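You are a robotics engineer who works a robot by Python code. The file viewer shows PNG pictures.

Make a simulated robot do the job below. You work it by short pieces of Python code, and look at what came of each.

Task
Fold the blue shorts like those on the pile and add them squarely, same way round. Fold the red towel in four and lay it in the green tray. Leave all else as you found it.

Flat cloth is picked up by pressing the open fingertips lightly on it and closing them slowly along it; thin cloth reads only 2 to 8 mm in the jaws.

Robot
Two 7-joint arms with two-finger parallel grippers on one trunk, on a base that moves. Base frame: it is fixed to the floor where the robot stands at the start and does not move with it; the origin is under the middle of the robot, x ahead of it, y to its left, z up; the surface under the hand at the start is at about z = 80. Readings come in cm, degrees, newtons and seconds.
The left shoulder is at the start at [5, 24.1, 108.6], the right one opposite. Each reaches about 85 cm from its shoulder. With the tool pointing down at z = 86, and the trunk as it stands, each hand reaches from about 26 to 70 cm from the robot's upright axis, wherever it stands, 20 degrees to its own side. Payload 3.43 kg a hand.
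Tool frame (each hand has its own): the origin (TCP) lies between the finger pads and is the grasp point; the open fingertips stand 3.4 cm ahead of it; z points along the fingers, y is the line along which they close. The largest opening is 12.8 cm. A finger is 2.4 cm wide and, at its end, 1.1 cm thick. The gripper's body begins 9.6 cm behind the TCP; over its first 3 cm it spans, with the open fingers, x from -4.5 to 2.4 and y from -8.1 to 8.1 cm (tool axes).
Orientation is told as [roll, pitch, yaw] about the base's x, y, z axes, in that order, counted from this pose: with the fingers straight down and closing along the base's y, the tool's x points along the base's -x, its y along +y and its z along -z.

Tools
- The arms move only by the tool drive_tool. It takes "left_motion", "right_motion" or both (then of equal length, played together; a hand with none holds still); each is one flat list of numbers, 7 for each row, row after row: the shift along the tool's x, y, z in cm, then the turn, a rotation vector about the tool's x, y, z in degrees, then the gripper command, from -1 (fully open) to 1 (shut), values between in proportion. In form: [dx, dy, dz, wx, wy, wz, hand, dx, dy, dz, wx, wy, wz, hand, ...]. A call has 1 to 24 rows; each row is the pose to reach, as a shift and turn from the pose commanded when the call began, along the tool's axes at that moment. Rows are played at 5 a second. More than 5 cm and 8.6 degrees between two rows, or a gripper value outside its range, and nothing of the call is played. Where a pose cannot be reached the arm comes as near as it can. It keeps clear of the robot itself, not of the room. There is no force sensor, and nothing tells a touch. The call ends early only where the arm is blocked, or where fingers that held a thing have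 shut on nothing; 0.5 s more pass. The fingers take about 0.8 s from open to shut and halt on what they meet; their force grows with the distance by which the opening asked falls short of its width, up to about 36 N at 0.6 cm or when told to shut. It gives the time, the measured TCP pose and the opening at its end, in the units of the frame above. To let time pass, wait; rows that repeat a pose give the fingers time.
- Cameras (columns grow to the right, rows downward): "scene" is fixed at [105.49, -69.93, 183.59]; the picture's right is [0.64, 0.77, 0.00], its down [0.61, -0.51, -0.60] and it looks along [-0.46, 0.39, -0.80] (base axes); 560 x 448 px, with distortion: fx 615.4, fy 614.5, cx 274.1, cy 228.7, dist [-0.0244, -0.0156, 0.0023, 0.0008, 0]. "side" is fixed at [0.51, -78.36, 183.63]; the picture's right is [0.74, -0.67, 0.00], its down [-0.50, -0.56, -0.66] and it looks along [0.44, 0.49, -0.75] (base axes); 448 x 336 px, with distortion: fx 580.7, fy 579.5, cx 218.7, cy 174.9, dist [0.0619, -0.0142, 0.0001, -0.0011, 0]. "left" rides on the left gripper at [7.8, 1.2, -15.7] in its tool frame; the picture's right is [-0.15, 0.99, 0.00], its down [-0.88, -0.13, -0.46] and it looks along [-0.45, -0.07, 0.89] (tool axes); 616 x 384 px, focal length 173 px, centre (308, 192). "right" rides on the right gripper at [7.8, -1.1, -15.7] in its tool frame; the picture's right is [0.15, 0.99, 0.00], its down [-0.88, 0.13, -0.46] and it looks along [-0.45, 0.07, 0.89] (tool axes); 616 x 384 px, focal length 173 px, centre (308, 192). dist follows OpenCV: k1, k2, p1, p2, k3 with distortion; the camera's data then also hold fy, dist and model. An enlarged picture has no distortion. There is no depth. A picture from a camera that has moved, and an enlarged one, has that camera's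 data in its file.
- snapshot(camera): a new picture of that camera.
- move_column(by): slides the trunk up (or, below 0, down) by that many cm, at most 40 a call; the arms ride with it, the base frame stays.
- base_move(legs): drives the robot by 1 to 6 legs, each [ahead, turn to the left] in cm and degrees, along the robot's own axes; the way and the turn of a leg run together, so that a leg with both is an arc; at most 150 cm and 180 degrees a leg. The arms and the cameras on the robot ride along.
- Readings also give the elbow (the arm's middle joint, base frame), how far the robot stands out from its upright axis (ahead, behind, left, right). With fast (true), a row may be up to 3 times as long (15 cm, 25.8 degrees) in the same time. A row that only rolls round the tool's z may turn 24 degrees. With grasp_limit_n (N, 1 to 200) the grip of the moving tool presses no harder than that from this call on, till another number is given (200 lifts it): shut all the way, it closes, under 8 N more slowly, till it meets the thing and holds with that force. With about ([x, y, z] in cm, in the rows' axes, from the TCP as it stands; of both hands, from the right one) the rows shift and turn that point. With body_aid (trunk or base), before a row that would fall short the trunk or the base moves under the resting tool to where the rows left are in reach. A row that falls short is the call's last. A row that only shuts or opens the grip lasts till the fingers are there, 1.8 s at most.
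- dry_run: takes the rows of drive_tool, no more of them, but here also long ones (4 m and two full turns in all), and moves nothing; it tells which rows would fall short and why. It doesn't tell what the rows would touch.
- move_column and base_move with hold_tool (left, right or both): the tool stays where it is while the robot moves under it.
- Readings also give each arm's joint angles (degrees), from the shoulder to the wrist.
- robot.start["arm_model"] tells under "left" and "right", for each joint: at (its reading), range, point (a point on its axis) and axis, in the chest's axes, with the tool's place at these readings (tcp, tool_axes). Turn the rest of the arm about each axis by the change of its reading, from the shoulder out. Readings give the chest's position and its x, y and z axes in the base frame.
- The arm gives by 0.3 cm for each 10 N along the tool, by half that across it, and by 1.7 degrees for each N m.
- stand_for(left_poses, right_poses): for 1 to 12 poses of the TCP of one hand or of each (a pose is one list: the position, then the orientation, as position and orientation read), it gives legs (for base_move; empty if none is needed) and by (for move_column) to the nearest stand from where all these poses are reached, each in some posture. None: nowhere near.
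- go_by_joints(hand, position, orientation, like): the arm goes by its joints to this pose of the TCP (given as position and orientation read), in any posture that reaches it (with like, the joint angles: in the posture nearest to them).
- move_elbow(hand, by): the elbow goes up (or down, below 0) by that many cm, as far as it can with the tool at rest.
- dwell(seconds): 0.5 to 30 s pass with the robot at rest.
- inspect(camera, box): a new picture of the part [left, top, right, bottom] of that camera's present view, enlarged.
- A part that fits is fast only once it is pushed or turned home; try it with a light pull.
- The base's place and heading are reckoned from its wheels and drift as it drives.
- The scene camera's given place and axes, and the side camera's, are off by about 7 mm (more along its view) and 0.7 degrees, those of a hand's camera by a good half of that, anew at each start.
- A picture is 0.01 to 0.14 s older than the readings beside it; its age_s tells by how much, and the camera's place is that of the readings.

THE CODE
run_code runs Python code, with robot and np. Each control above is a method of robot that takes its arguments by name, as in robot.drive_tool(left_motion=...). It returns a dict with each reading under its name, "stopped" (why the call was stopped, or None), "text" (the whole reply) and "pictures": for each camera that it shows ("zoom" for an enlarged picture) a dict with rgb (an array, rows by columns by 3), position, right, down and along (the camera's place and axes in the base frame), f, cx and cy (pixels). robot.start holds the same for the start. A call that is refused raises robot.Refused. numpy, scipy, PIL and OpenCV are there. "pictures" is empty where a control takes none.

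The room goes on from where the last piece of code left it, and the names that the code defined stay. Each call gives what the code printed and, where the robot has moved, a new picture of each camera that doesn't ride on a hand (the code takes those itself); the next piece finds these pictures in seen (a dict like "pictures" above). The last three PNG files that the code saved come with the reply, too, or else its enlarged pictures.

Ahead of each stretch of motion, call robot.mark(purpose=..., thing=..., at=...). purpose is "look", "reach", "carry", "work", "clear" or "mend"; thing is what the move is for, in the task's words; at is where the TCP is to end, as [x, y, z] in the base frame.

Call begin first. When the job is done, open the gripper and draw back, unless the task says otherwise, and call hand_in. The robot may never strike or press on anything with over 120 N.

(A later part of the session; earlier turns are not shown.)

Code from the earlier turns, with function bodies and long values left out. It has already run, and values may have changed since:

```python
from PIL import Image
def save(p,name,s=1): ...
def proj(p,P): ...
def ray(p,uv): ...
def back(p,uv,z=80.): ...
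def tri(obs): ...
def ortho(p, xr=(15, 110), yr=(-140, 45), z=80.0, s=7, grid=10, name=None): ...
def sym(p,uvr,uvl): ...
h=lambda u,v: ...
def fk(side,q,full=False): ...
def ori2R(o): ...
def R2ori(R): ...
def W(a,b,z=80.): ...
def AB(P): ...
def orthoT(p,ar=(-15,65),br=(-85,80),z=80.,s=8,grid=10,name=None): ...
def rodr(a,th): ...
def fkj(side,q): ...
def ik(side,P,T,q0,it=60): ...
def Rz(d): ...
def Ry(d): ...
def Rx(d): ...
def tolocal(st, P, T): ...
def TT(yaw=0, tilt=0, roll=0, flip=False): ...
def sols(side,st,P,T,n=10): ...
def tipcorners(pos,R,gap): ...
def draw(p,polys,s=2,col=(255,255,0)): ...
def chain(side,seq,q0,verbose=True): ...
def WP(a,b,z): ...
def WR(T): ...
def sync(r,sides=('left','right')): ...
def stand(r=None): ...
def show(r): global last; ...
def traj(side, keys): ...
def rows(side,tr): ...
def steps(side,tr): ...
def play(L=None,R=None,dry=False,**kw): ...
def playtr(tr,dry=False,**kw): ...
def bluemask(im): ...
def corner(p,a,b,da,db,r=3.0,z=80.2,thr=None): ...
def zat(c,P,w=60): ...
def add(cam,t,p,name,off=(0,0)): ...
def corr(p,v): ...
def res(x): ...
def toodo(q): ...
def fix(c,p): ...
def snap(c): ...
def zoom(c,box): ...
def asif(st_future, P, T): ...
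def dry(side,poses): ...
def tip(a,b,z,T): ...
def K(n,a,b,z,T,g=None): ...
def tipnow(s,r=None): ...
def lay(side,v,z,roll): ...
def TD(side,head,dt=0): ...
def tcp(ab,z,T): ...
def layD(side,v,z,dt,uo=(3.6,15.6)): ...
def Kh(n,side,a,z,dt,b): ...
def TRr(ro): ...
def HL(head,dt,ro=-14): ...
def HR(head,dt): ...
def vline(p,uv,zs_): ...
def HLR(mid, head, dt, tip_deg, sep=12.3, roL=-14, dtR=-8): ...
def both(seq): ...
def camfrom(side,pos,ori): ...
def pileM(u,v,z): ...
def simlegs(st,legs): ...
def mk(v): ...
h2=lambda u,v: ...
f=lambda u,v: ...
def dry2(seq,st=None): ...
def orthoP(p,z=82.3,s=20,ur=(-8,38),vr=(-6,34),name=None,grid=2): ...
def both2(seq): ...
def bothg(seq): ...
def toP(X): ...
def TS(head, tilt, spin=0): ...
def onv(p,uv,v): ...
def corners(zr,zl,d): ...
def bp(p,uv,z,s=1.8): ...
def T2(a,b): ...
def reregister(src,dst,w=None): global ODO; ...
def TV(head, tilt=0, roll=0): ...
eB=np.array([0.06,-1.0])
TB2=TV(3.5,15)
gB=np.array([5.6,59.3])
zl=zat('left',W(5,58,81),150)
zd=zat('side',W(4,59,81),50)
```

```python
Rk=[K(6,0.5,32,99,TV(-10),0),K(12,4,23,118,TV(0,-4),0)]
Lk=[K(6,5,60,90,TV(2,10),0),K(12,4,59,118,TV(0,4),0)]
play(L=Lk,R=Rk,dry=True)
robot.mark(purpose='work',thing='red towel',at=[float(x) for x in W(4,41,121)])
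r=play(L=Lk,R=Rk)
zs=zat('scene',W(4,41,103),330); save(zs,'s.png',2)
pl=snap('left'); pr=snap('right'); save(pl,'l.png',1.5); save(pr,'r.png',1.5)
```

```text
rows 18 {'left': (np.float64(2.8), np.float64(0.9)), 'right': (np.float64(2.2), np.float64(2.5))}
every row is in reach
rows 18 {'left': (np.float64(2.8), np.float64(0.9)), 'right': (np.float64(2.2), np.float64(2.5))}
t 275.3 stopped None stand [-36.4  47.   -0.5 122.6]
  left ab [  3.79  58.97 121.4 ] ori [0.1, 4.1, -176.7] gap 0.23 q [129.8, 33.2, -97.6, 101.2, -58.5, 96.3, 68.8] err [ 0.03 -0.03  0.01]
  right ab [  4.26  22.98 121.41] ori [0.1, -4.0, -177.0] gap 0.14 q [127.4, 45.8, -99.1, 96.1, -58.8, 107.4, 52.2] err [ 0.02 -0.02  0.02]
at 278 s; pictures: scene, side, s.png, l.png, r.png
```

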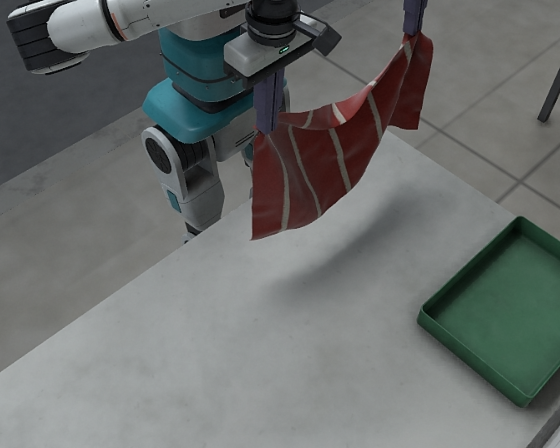

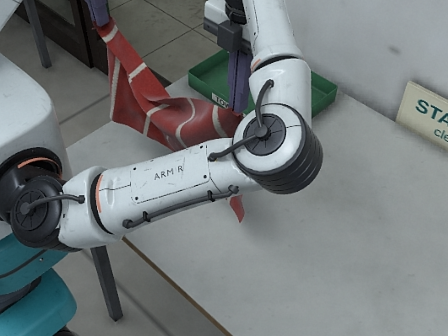

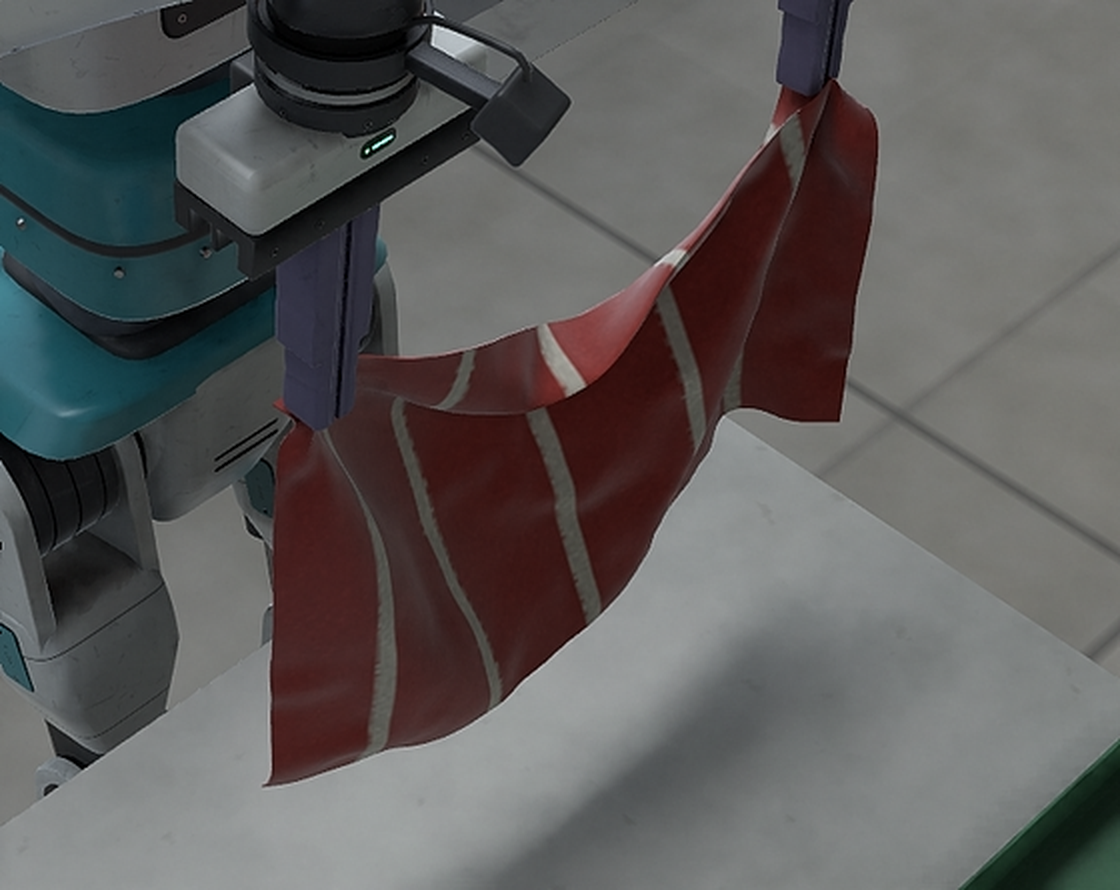

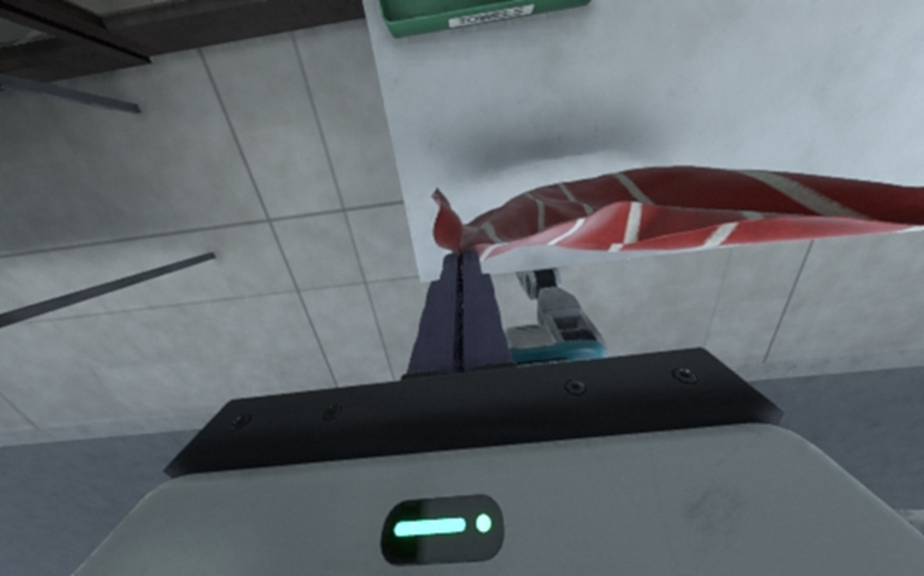

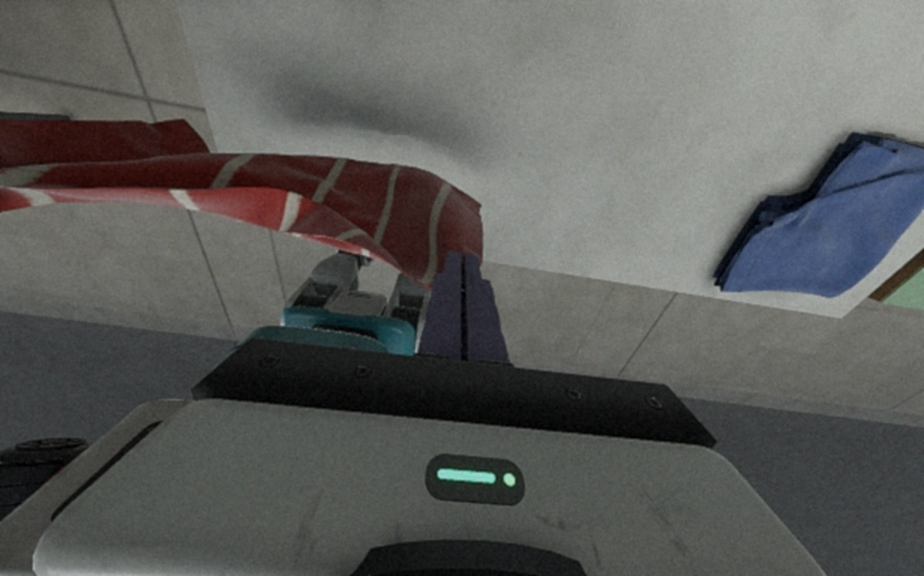

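```python
S=lambda u,v:(zs,np.array((u,v))/2); Lc=lambda u,v:(pl,np.array((u,v))/1.5); Rc=lambda u,v:(pr,np.array((u,v))/1.5)
pts={}
for k,o in {'s2':[S(470,349),Lc(715,246)],'s3':[S(543,325),Lc(622,250),Rc(288,231)],'s4':[S(678,249),Lc(555,246),Rc(190,210)],'s5':[S(775,125),Lc(483,260),Rc(42,205)],'C':[S(263,786),Rc(481,204)],'D':[S(840,421),Lc(437,189),Rc(187,119)],
  'b1':[S(376,752),Rc(447,183)],'b2':[S(496,706),Rc(396,166)],'b3':[S(593,619),Rc(341,158)]}.items():
    X,e=tri(o); pts[k]=AB(X); print(k,AB(X).round(1),np.abs(e).max())
for a,b in(('s2','s3'),('s3','s4'),('s4','s5'),('C','b1'),('b1','b2'),('b2','b3'),('s3','b3'),('s2','b2')): print(a,b,np.linalg.norm(pts[a]-pts[b]).round(1))
print(np.linalg.norm(pts['C']-tipnow('right')),np.linalg.norm(pts['D']-tipnow('left')),np.linalg.norm(pts['s2']-tipnow('right')),np.linalg.norm(pts['s5']-tipnow('left')))
```

```text
s2 [  1.   35.7 112.2] 3.1
s3 [  0.6  42.2 109. ] 2.0
s4 [  2.7  50.1 111. ] 5.2
s5 [  3.2  57.3 115.3] 4.7
C [ 2.5 19.7 90.5] 1.5
D [ 8.9 62.3 94.3] 2.1
b1 [ 5.1 25.9 90.5] 0.8
b2 [ 6.1 35.  87.7] 0.5
b3 [ 6.1 43.7 88.6] 1.3
s2 s3 7.3
s3 s4 8.3
s4 s5 8.5
C b1 6.7
b1 b2 9.5
b2 b3 8.8
s3 b3 21.2
s2 b2 25.1
27.733911916694073 24.457782608578242 14.348967875140177 3.263836023586159
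at 278 s; pictures: none, as the robot has not moved
```

```python
def hold(n,a,b,z,sep,tR=-4,tL=4,yaw=0,g=0,dz=0):
    d=Rz(yaw)@np.array([0,sep/2,0]); m=np.array([a,b,z],float)
    return K(n,*(m+d+[0,0,dz]),TV(yaw,tL),g),K(n,*(m-d-[0,0,dz]),TV(yaw,tR),g)
def holds(seq):
    ks=[hold(*s) if not isinstance(s[-1],dict) else hold(*s[:-1],**s[-1]) for s in seq]; return [k[0] for k in ks],[k[1] for k in ks]
Lk,Rk=holds([(7,4,39.5,115,41.5,-4,4,-1.5)])
r=play(L=Lk,R=Rk)
zs=zat('scene',W(4,41,101),330); save(zs,'s.png',2)
pl=snap('left'); pr=snap('right'); save(pl,'l.png',1.5); save(pr,'r.png',1.5)
```

```text
rows 7 {'left': (np.float64(0.5), np.float64(0.2)), 'right': (np.float64(0.7), np.float64(0.2))}
t 280.6 stopped None stand [-36.4  47.   -0.5 122.7]
  left ab [  4.32  60.29 118.33] ori [0.1, 4.1, -178.5] gap 0.23 q [127.5, 36.1, -99.9, 105.0, -61.5, 93.0, 66.4] err [ 0.01  0.04 -0.06]
  right ab [  3.68  18.8  118.34] ori [0.1, -3.8, -178.2] gap 0.14 q [125.3, 53.9, -100.4, 101.1, -63.1, 106.5, 49.6] err [-0.02  0.05 -0.05]
at 281 s; pictures: scene, side, s.png, l.png, r.png
```

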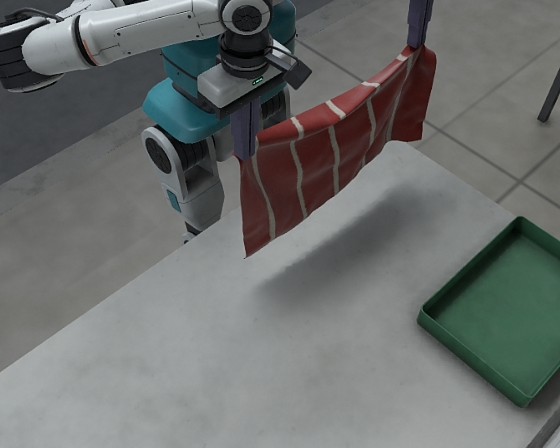

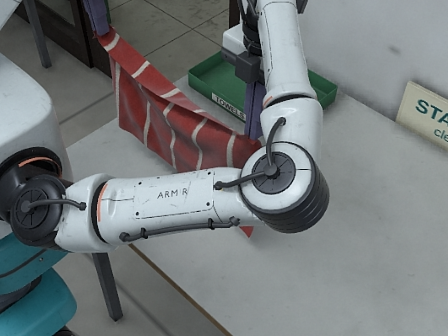

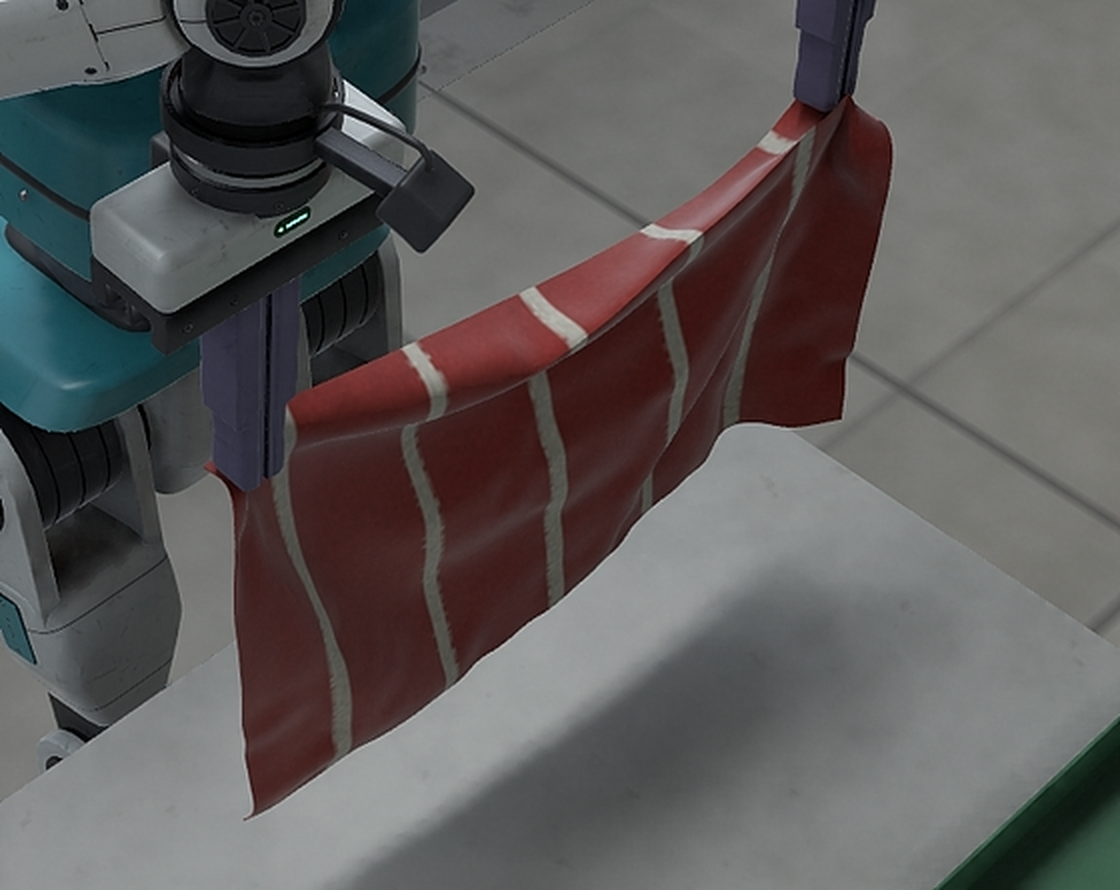

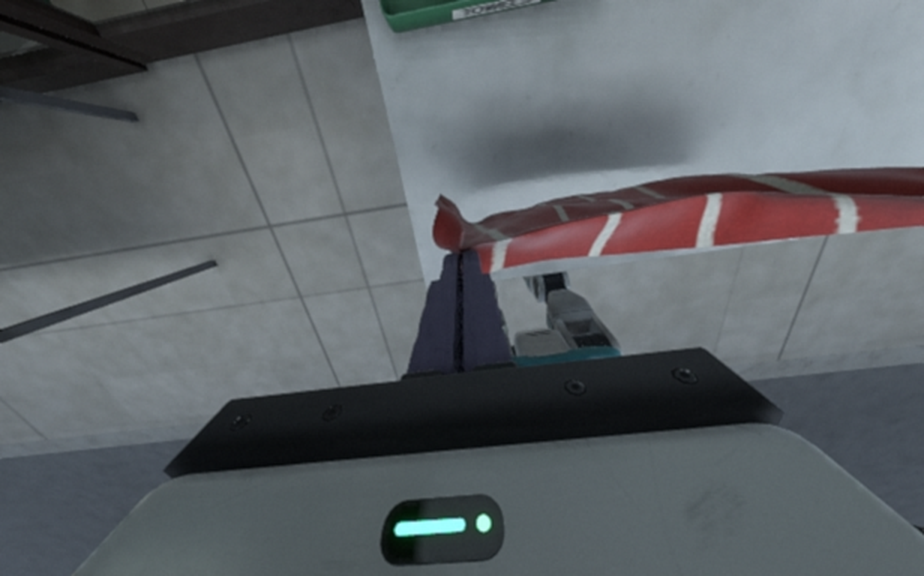

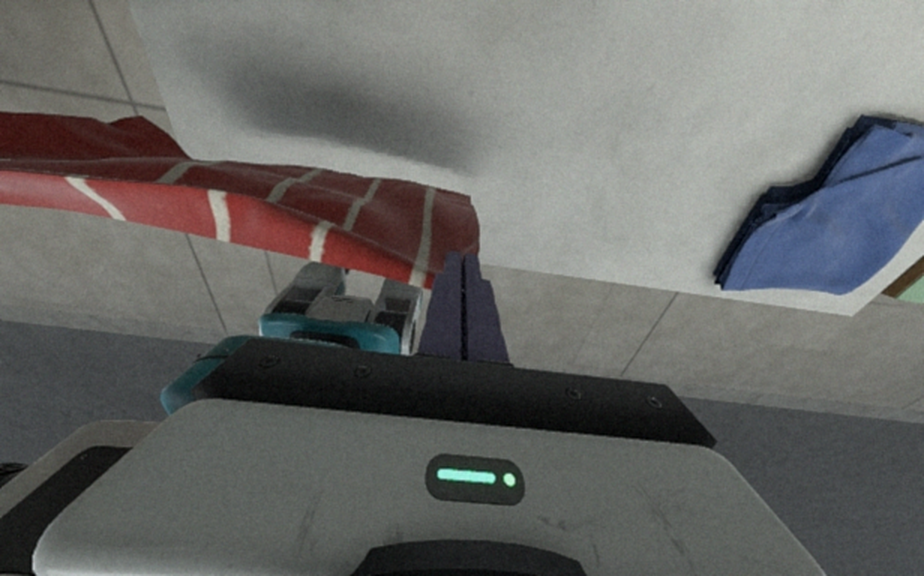

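```python
S=lambda u,v:(zs,np.array((u,v))/2); Lc=lambda u,v:(pl,np.array((u,v))/1.5); Rc=lambda u,v:(pr,np.array((u,v))/1.5)
for k,o in {'s2':[S(408,346),Lc(847,233),Rc(314,260)],'s3':[S(527,291),Lc(704,246),Rc(222,240)],'s4':[S(647,227),Lc(594,256),Rc(118,219)],'C':[S(244,820),Rc(469,196)],'D':[S(842,418),Lc(441,194),Rc(139,116)],'b3':[S(555,604),Rc(318,170)]}.items():
    X,e=tri(o); pts[k]=AB(X); print(k,AB(X).round(1),np.abs(e).max())
seq=[(6,-4,39,110.5,42.1,-4,4,-1.5),(4,0,39,105.5,42.2,-4,4,-1.5),(6,10.5,39,99.5,42.2,-4,4,-1.5),(7,22,39,94.5,42.2,-4,4,-1.5)]
Lk,Rk=holds(seq); play(L=Lk,R=Rk,dry=True)
```

```text
s2 [  1.5  31.1 113.4] 1.6
s3 [  1.5  39.9 111.6] 1.3
s4 [  2.1  48.8 111.1] 0.7
C [ 2.7 17.7 86.8] 2.3
D [ 8.8 63.  92.1] 0.9
b3 [ 3.6 43.1 86. ] 2.4
rows 23 {'left': (np.float64(2.5), np.float64(0.0)), 'right': (np.float64(2.6), np.float64(0.0))}
every row is in reach
at 281 s; pictures: scene, side
```

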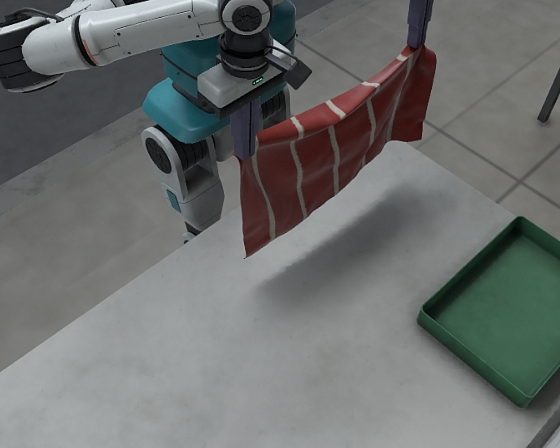

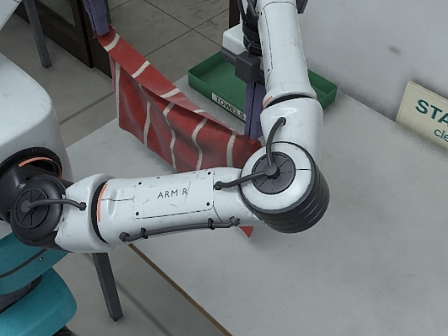

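```python
X=W(7,61,94)
a=zat('scene',X,75); b=zat('side',X,85); c=zat('right',X,90)
save(a,'s.png',1.6); save(b,'d.png',2); save(c,'r.png',1.5)
```

```text
at 281 s; pictures: s.png, d.png, r.png
```

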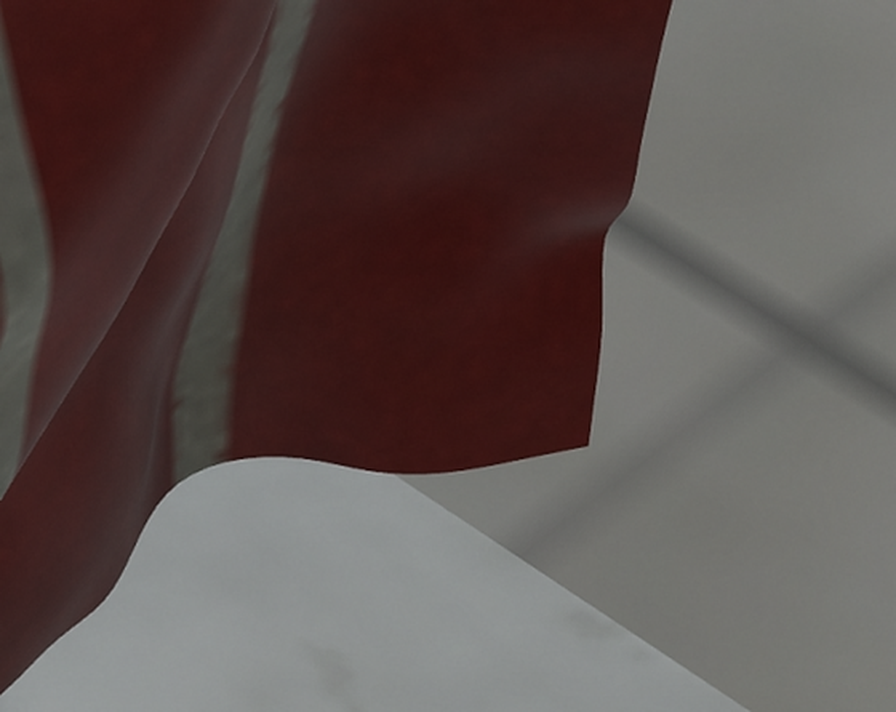

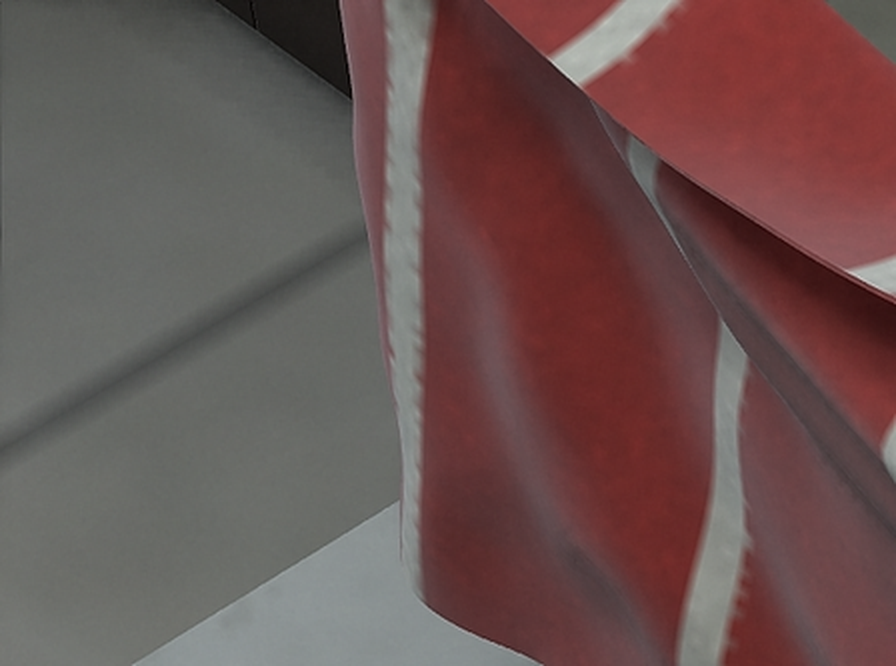

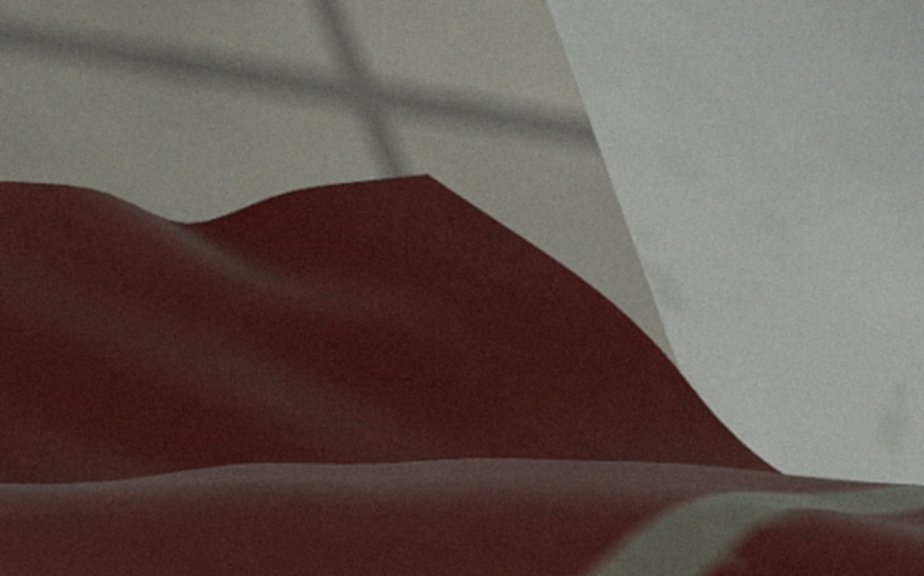

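```python
def hold2(n,a,b,z,sep,tR,tL,yL=0,yR=0,yaw=-1.5,g=0,dz=0):
    d=Rz(yaw)@np.array([0,sep/2,0]); m=np.array([a,b,z],float)
    return K(n,*(m+d+[0,0,dz]),TV(yaw+yL,tL),g),K(n,*(m-d-[0,0,dz]),TV(yaw+yR,tR),g)
def holds2(seq):
    ks=[hold2(*s) for s in seq]; return [k[0] for k in ks],[k[1] for k in ks]
Lk,Rk=holds2([(8,-4,39,111,42.2,-12,-22,15)]); play(L=Lk,R=Rk,dry=True)
robot.mark(purpose='work',thing='red towel',at=[float(x) for x in W(22,39,98)])
r=play(L=Lk,R=Rk)
zs=zat('scene',W(-4,41,97),330); save(zs,'s.png',2)
pl=snap('left'); pr=snap('right'); save(pl,'l.png',1.5); save(pr,'r.png',1.5)
```

```text
rows 8 {'left': (np.float64(1.0), np.float64(3.7)), 'right': (np.float64(1.1), np.float64(1.0))}
every row is in reach
rows 8 {'left': (np.float64(1.0), np.float64(3.7)), 'right': (np.float64(1.1), np.float64(1.0))}
t 283.3 stopped None stand [-36.4  47.   -0.5 122.7]
  left ab [ -2.26  60.36 114.16] ori [-0.1, -22.2, -163.4] gap 0.23 q [119.5, 38.5, -102.8, 103.8, -44.7, 95.5, 78.3] err [-0.05 -0.03  0.01]
  right ab [ -3.87  17.9  114.32] ori [-0.1, -12.1, -178.5] gap 0.14 q [123.2, 62.9, -100.9, 114.7, -58.3, 107.8, 55.8] err [-0.02  0.01 -0.01]
at 286 s; pictures: scene, side, s.png, l.png, r.png
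```

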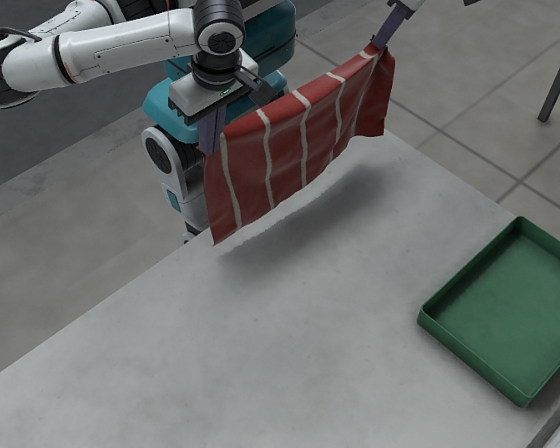

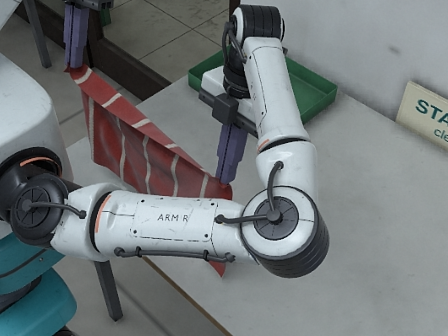

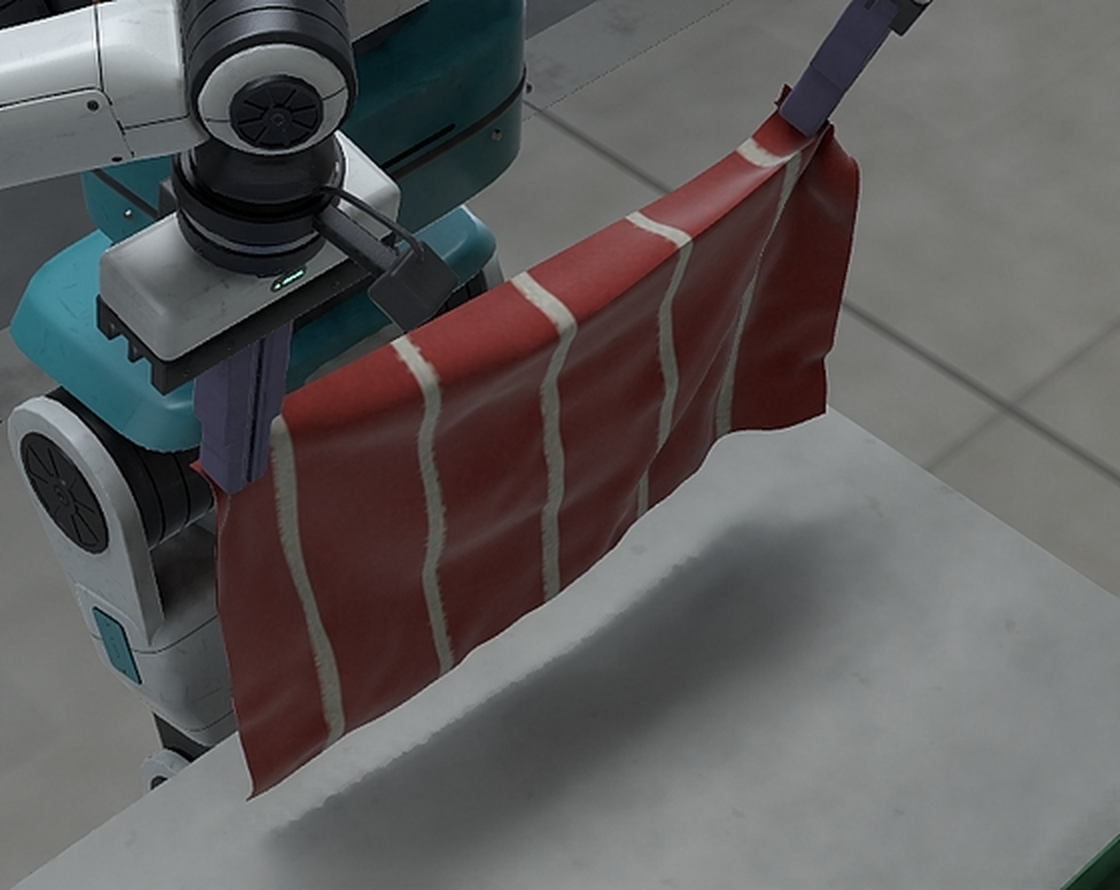

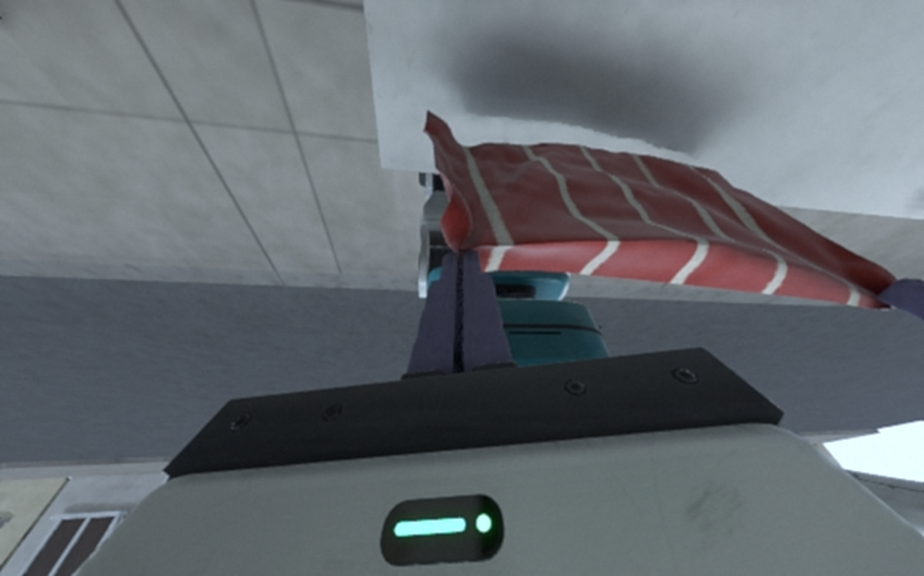

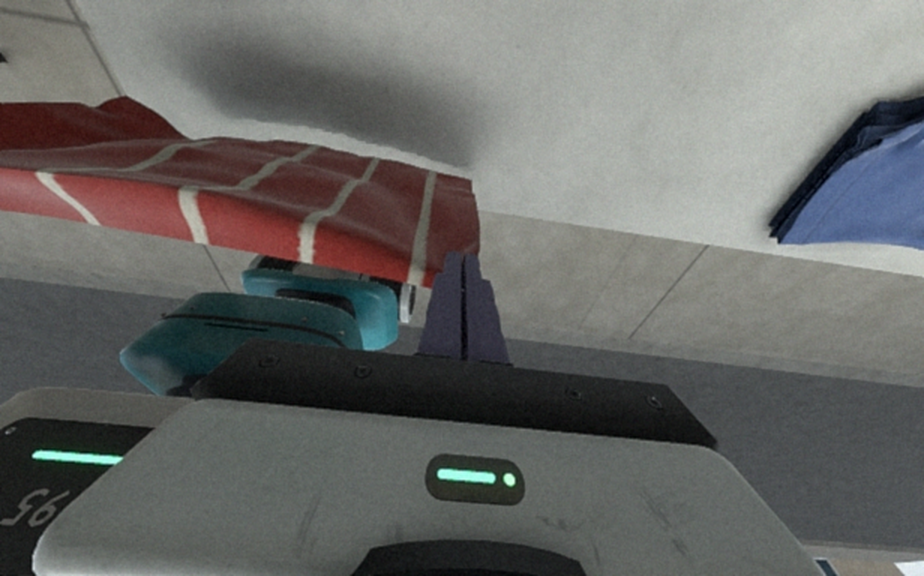

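```python
Lk,Rk=holds2([(4,0,39,106.5,42.3,-12,-22,15),(7,10,39,100,42.3,-10,-18,12),(8,21,39,95.5,42.3,-4,-6,8)]); play(L=Lk,R=Rk,dry=True)
r=play(L=Lk,R=Rk)
zs=zat('scene',W(12,41,86),330); save(zs,'s.png',2)
pl=snap('left'); pr=snap('right'); save(pl,'l.png',1.5); save(pr,'r.png',1.5)
```

```text
rows 19 {'left': (np.float64(1.8), np.float64(1.6)), 'right': (np.float64(1.8), np.float64(0.8))}
every row is in reach
rows 19 {'left': (np.float64(1.8), np.float64(1.6)), 'right': (np.float64(1.8), np.float64(0.8))}
t 290.0 stopped None stand [-36.4  47.   -0.5 122.8]
  left ab [21.9  60.21 98.87] ori [0.1, -5.9, -170.5] gap 0.23 q [98.4, 14.4, -110.3, 52.7, -68.2, 85.1, 42.0] err [-0.01  0.02 -0.01]
  right ab [20.65 17.84 98.89] ori [0.1, -4.1, -178.6] gap 0.14 q [98.2, 34.1, -107.0, 62.3, -76.4, 86.1, 27.2] err [-0.03 -0.01 -0.  ]
at 291 s; pictures: scene, side, s.png, l.png, r.png
```

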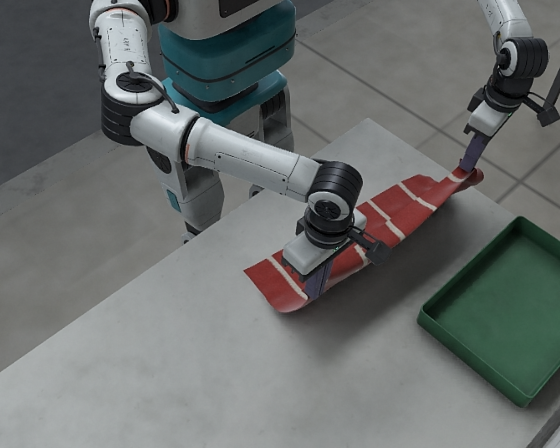

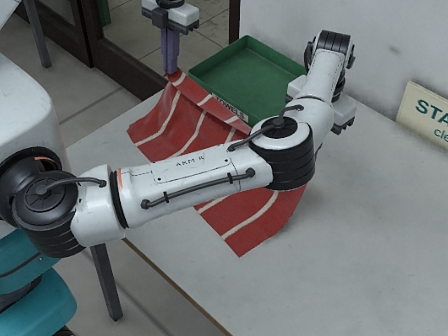

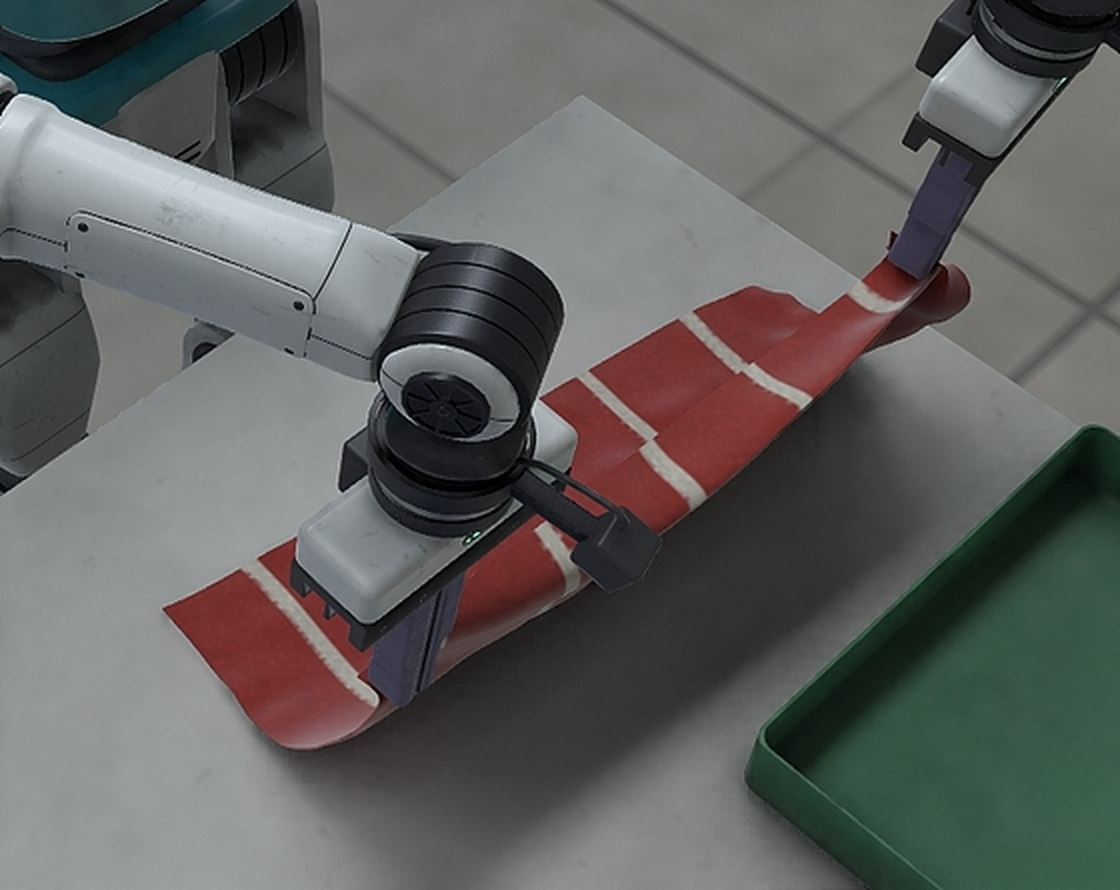

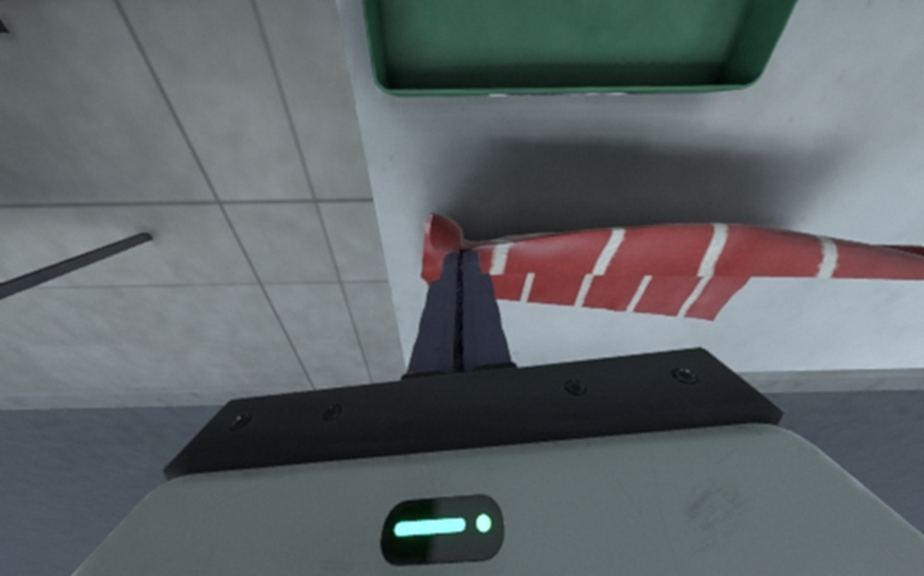

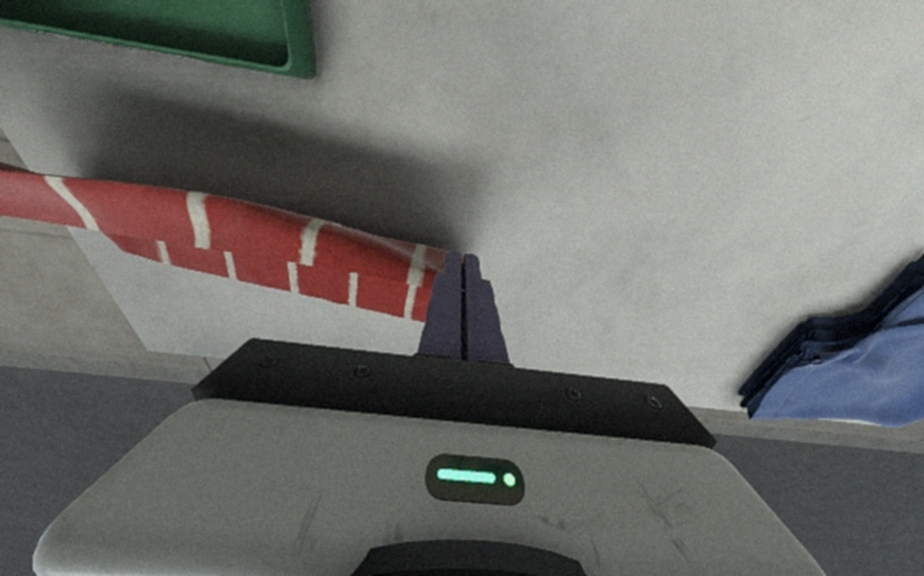

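```python
a=orthoT(zs,(-6,26),(8,70),80.1,s=18,grid=2); pd=zat('side',W(12,41,82),230); b=orthoT(pd,(-6,26),(8,70),80.1,s=18,grid=2)
Image.fromarray(np.vstack([a,b])).save('o.png')
X=W(8,62,81); a=zat('scene',X,70); b=zat('side',X,75)
save(a,'s.png',1.6); save(b,'d.png',2); za,zb=a,b
```

```text
at 291 s; pictures: o.png, s.png, d.png
```

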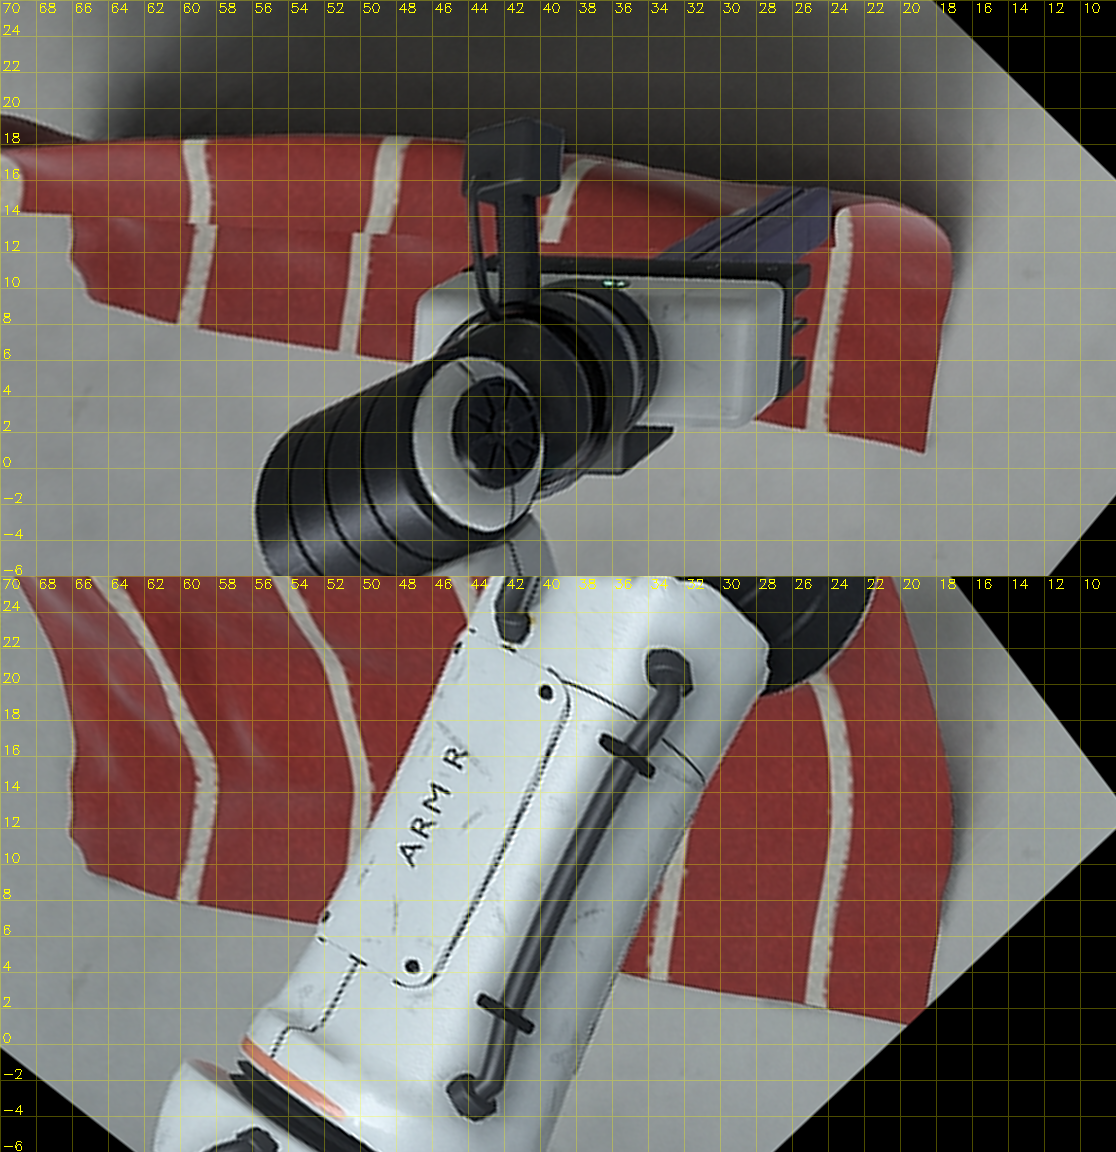

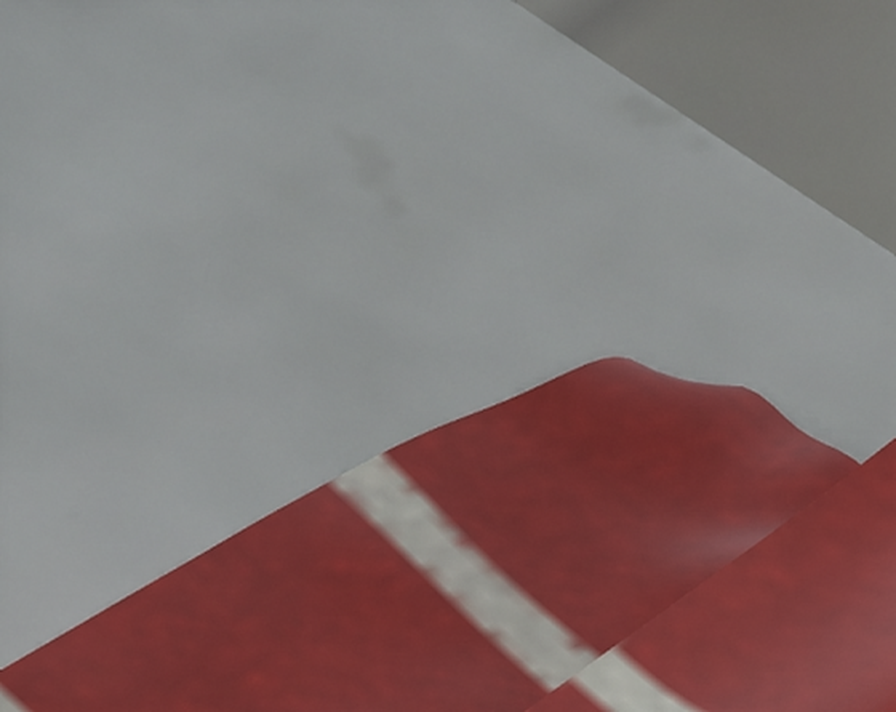

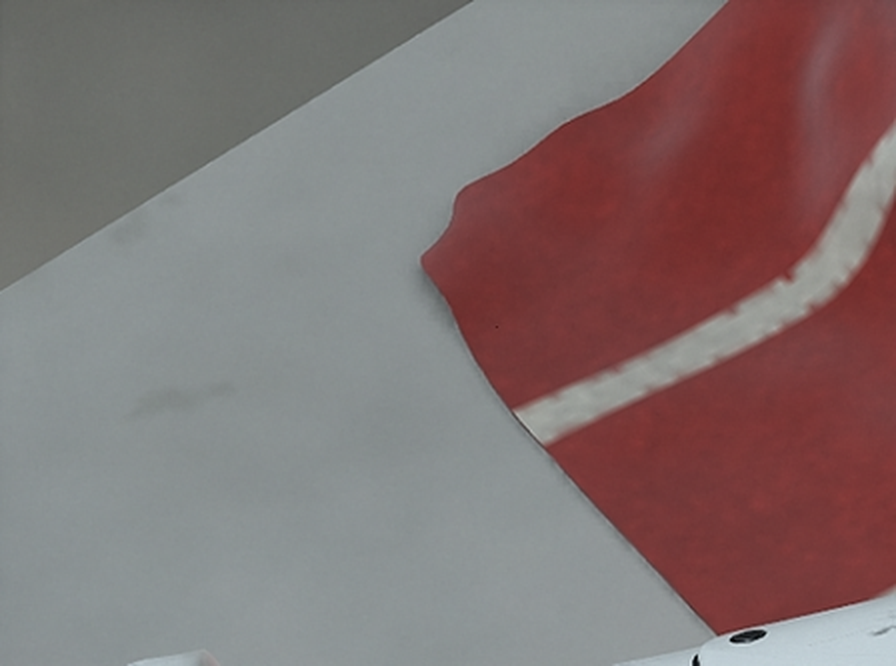

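```python
for k,(p,q) in {'corner':((610,357),(422,262)),'bump':((745,387),(458,192)),'s5 out':((383,453),(513,410)),'s5 in':((329,483),(544,446))}.items():
    X,e=tri([(za,np.array(p)/1.6),(zb,np.array(q)/2)]); print(k,AB(X).round(2),np.abs(e).max())
zl=zat('left',W(11,63,84),110); save(zl,'l.png',1.6)
zr=zat('right',W(9,63,80),60); save(zr,'r.png',1.6)
```

```text
corner [ 9.52 64.81 80.26] 0.9
bump [11.58 66.07 80.09] 0.2
s5 out [ 8.04 60.23 80.06] 0.5
s5 in [ 7.81 58.99 80.03] 0.2
at 291 s; pictures: l.png, r.png
```

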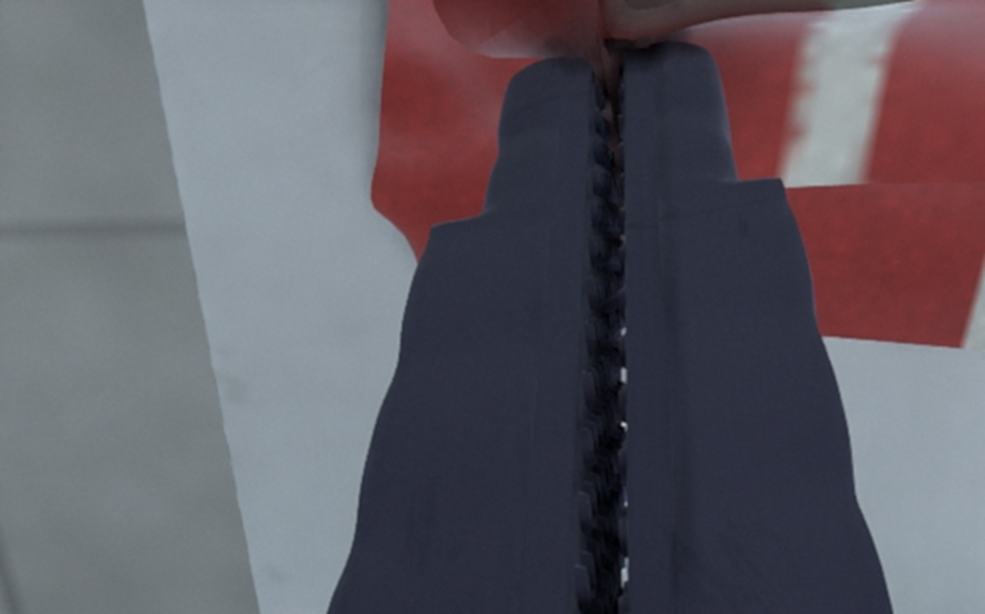

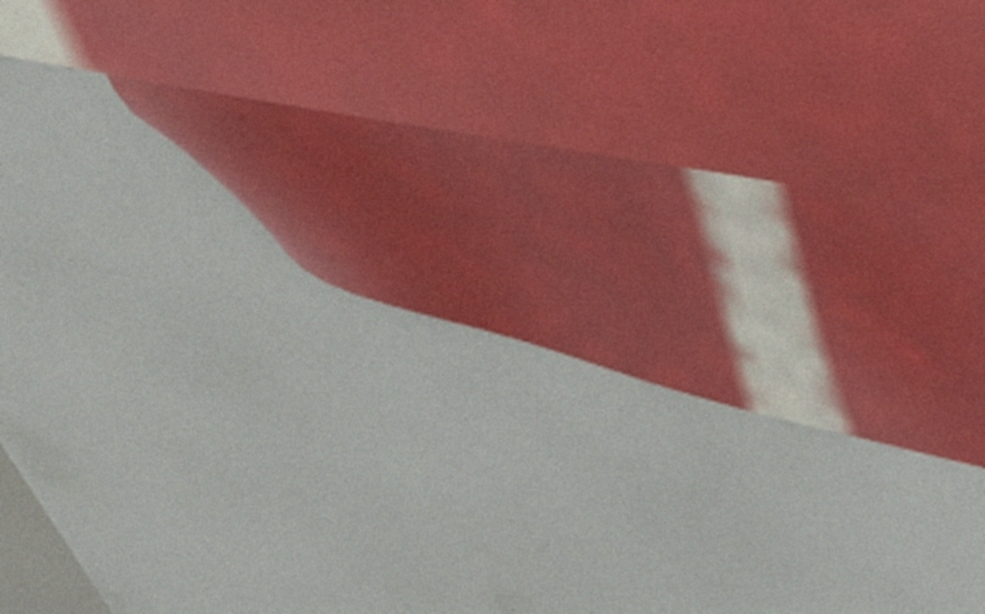

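```python
seq=[(5,18.6,40.2,92.6,42.3,-8,-10,5,0,-7),(5,12.7,41.3,90.0,42.3,-8,-10,2,0,-9.9),(5,8.0,42.05,85.3,42.3,-4,-2,0,0,-9.9),(4,6.7,42.3,82.0,42.3,0,6,0,0,-9.9)]
Lk,Rk=holds2(seq); play(L=Lk,R=Rk,dry=True)
robot.mark(purpose='work',thing='red towel',at=[float(x) for x in W(6.6,42.3,84)])
r=play(L=Lk,R=Rk)
zs=zat('scene',W(12,42,81),280); save(zs,'s.png',2)
pl=snap('left'); pr=snap('right'); pd=zat('side',W(12,41,82),230)
a=orthoT(zs,(-4,26),(10,72),80.5,s=18,grid=2); b=orthoT(pd,(-4,26),(10,72),80.5,s=18,grid=2)
Image.fromarray(np.vstack([a,b])).save('o.png')
a=orthoT(pl,(-4,26),(41,72),80.5,s=18,grid=2); b=orthoT(pr,(-4,26),(10,41),80.5,s=18,grid=2)
Image.fromarray(np.hstack([a,b])).save('h.png')
```

```text
rows 19 {'left': (np.float64(1.5), np.float64(2.0)), 'right': (np.float64(1.6), np.float64(1.4))}
every row is in reach
rows 19 {'left': (np.float64(1.5), np.float64(2.0)), 'right': (np.float64(1.6), np.float64(1.4))}
t 294.8 stopped None stand [-36.4  47.   -0.5 122.6]
  left ab [ 9.96 63.19 85.38] ori [-0.1, 5.8, 173.3] gap 0.23 q [95.3, 33.9, -123.0, 101.2, -97.4, 56.8, 60.4] err [-0.03 -0.01 -0.  ]
  right ab [ 3.06 21.49 85.4 ] ori [-0.1, 0.2, 173.1] gap 0.14 q [91.7, 52.8, -118.7, 112.3, -100.2, 64.2, 70.9] err [-0.01  0.02  0.  ]
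at 295 s; pictures: scene, side, s.png, o.png, h.png
```

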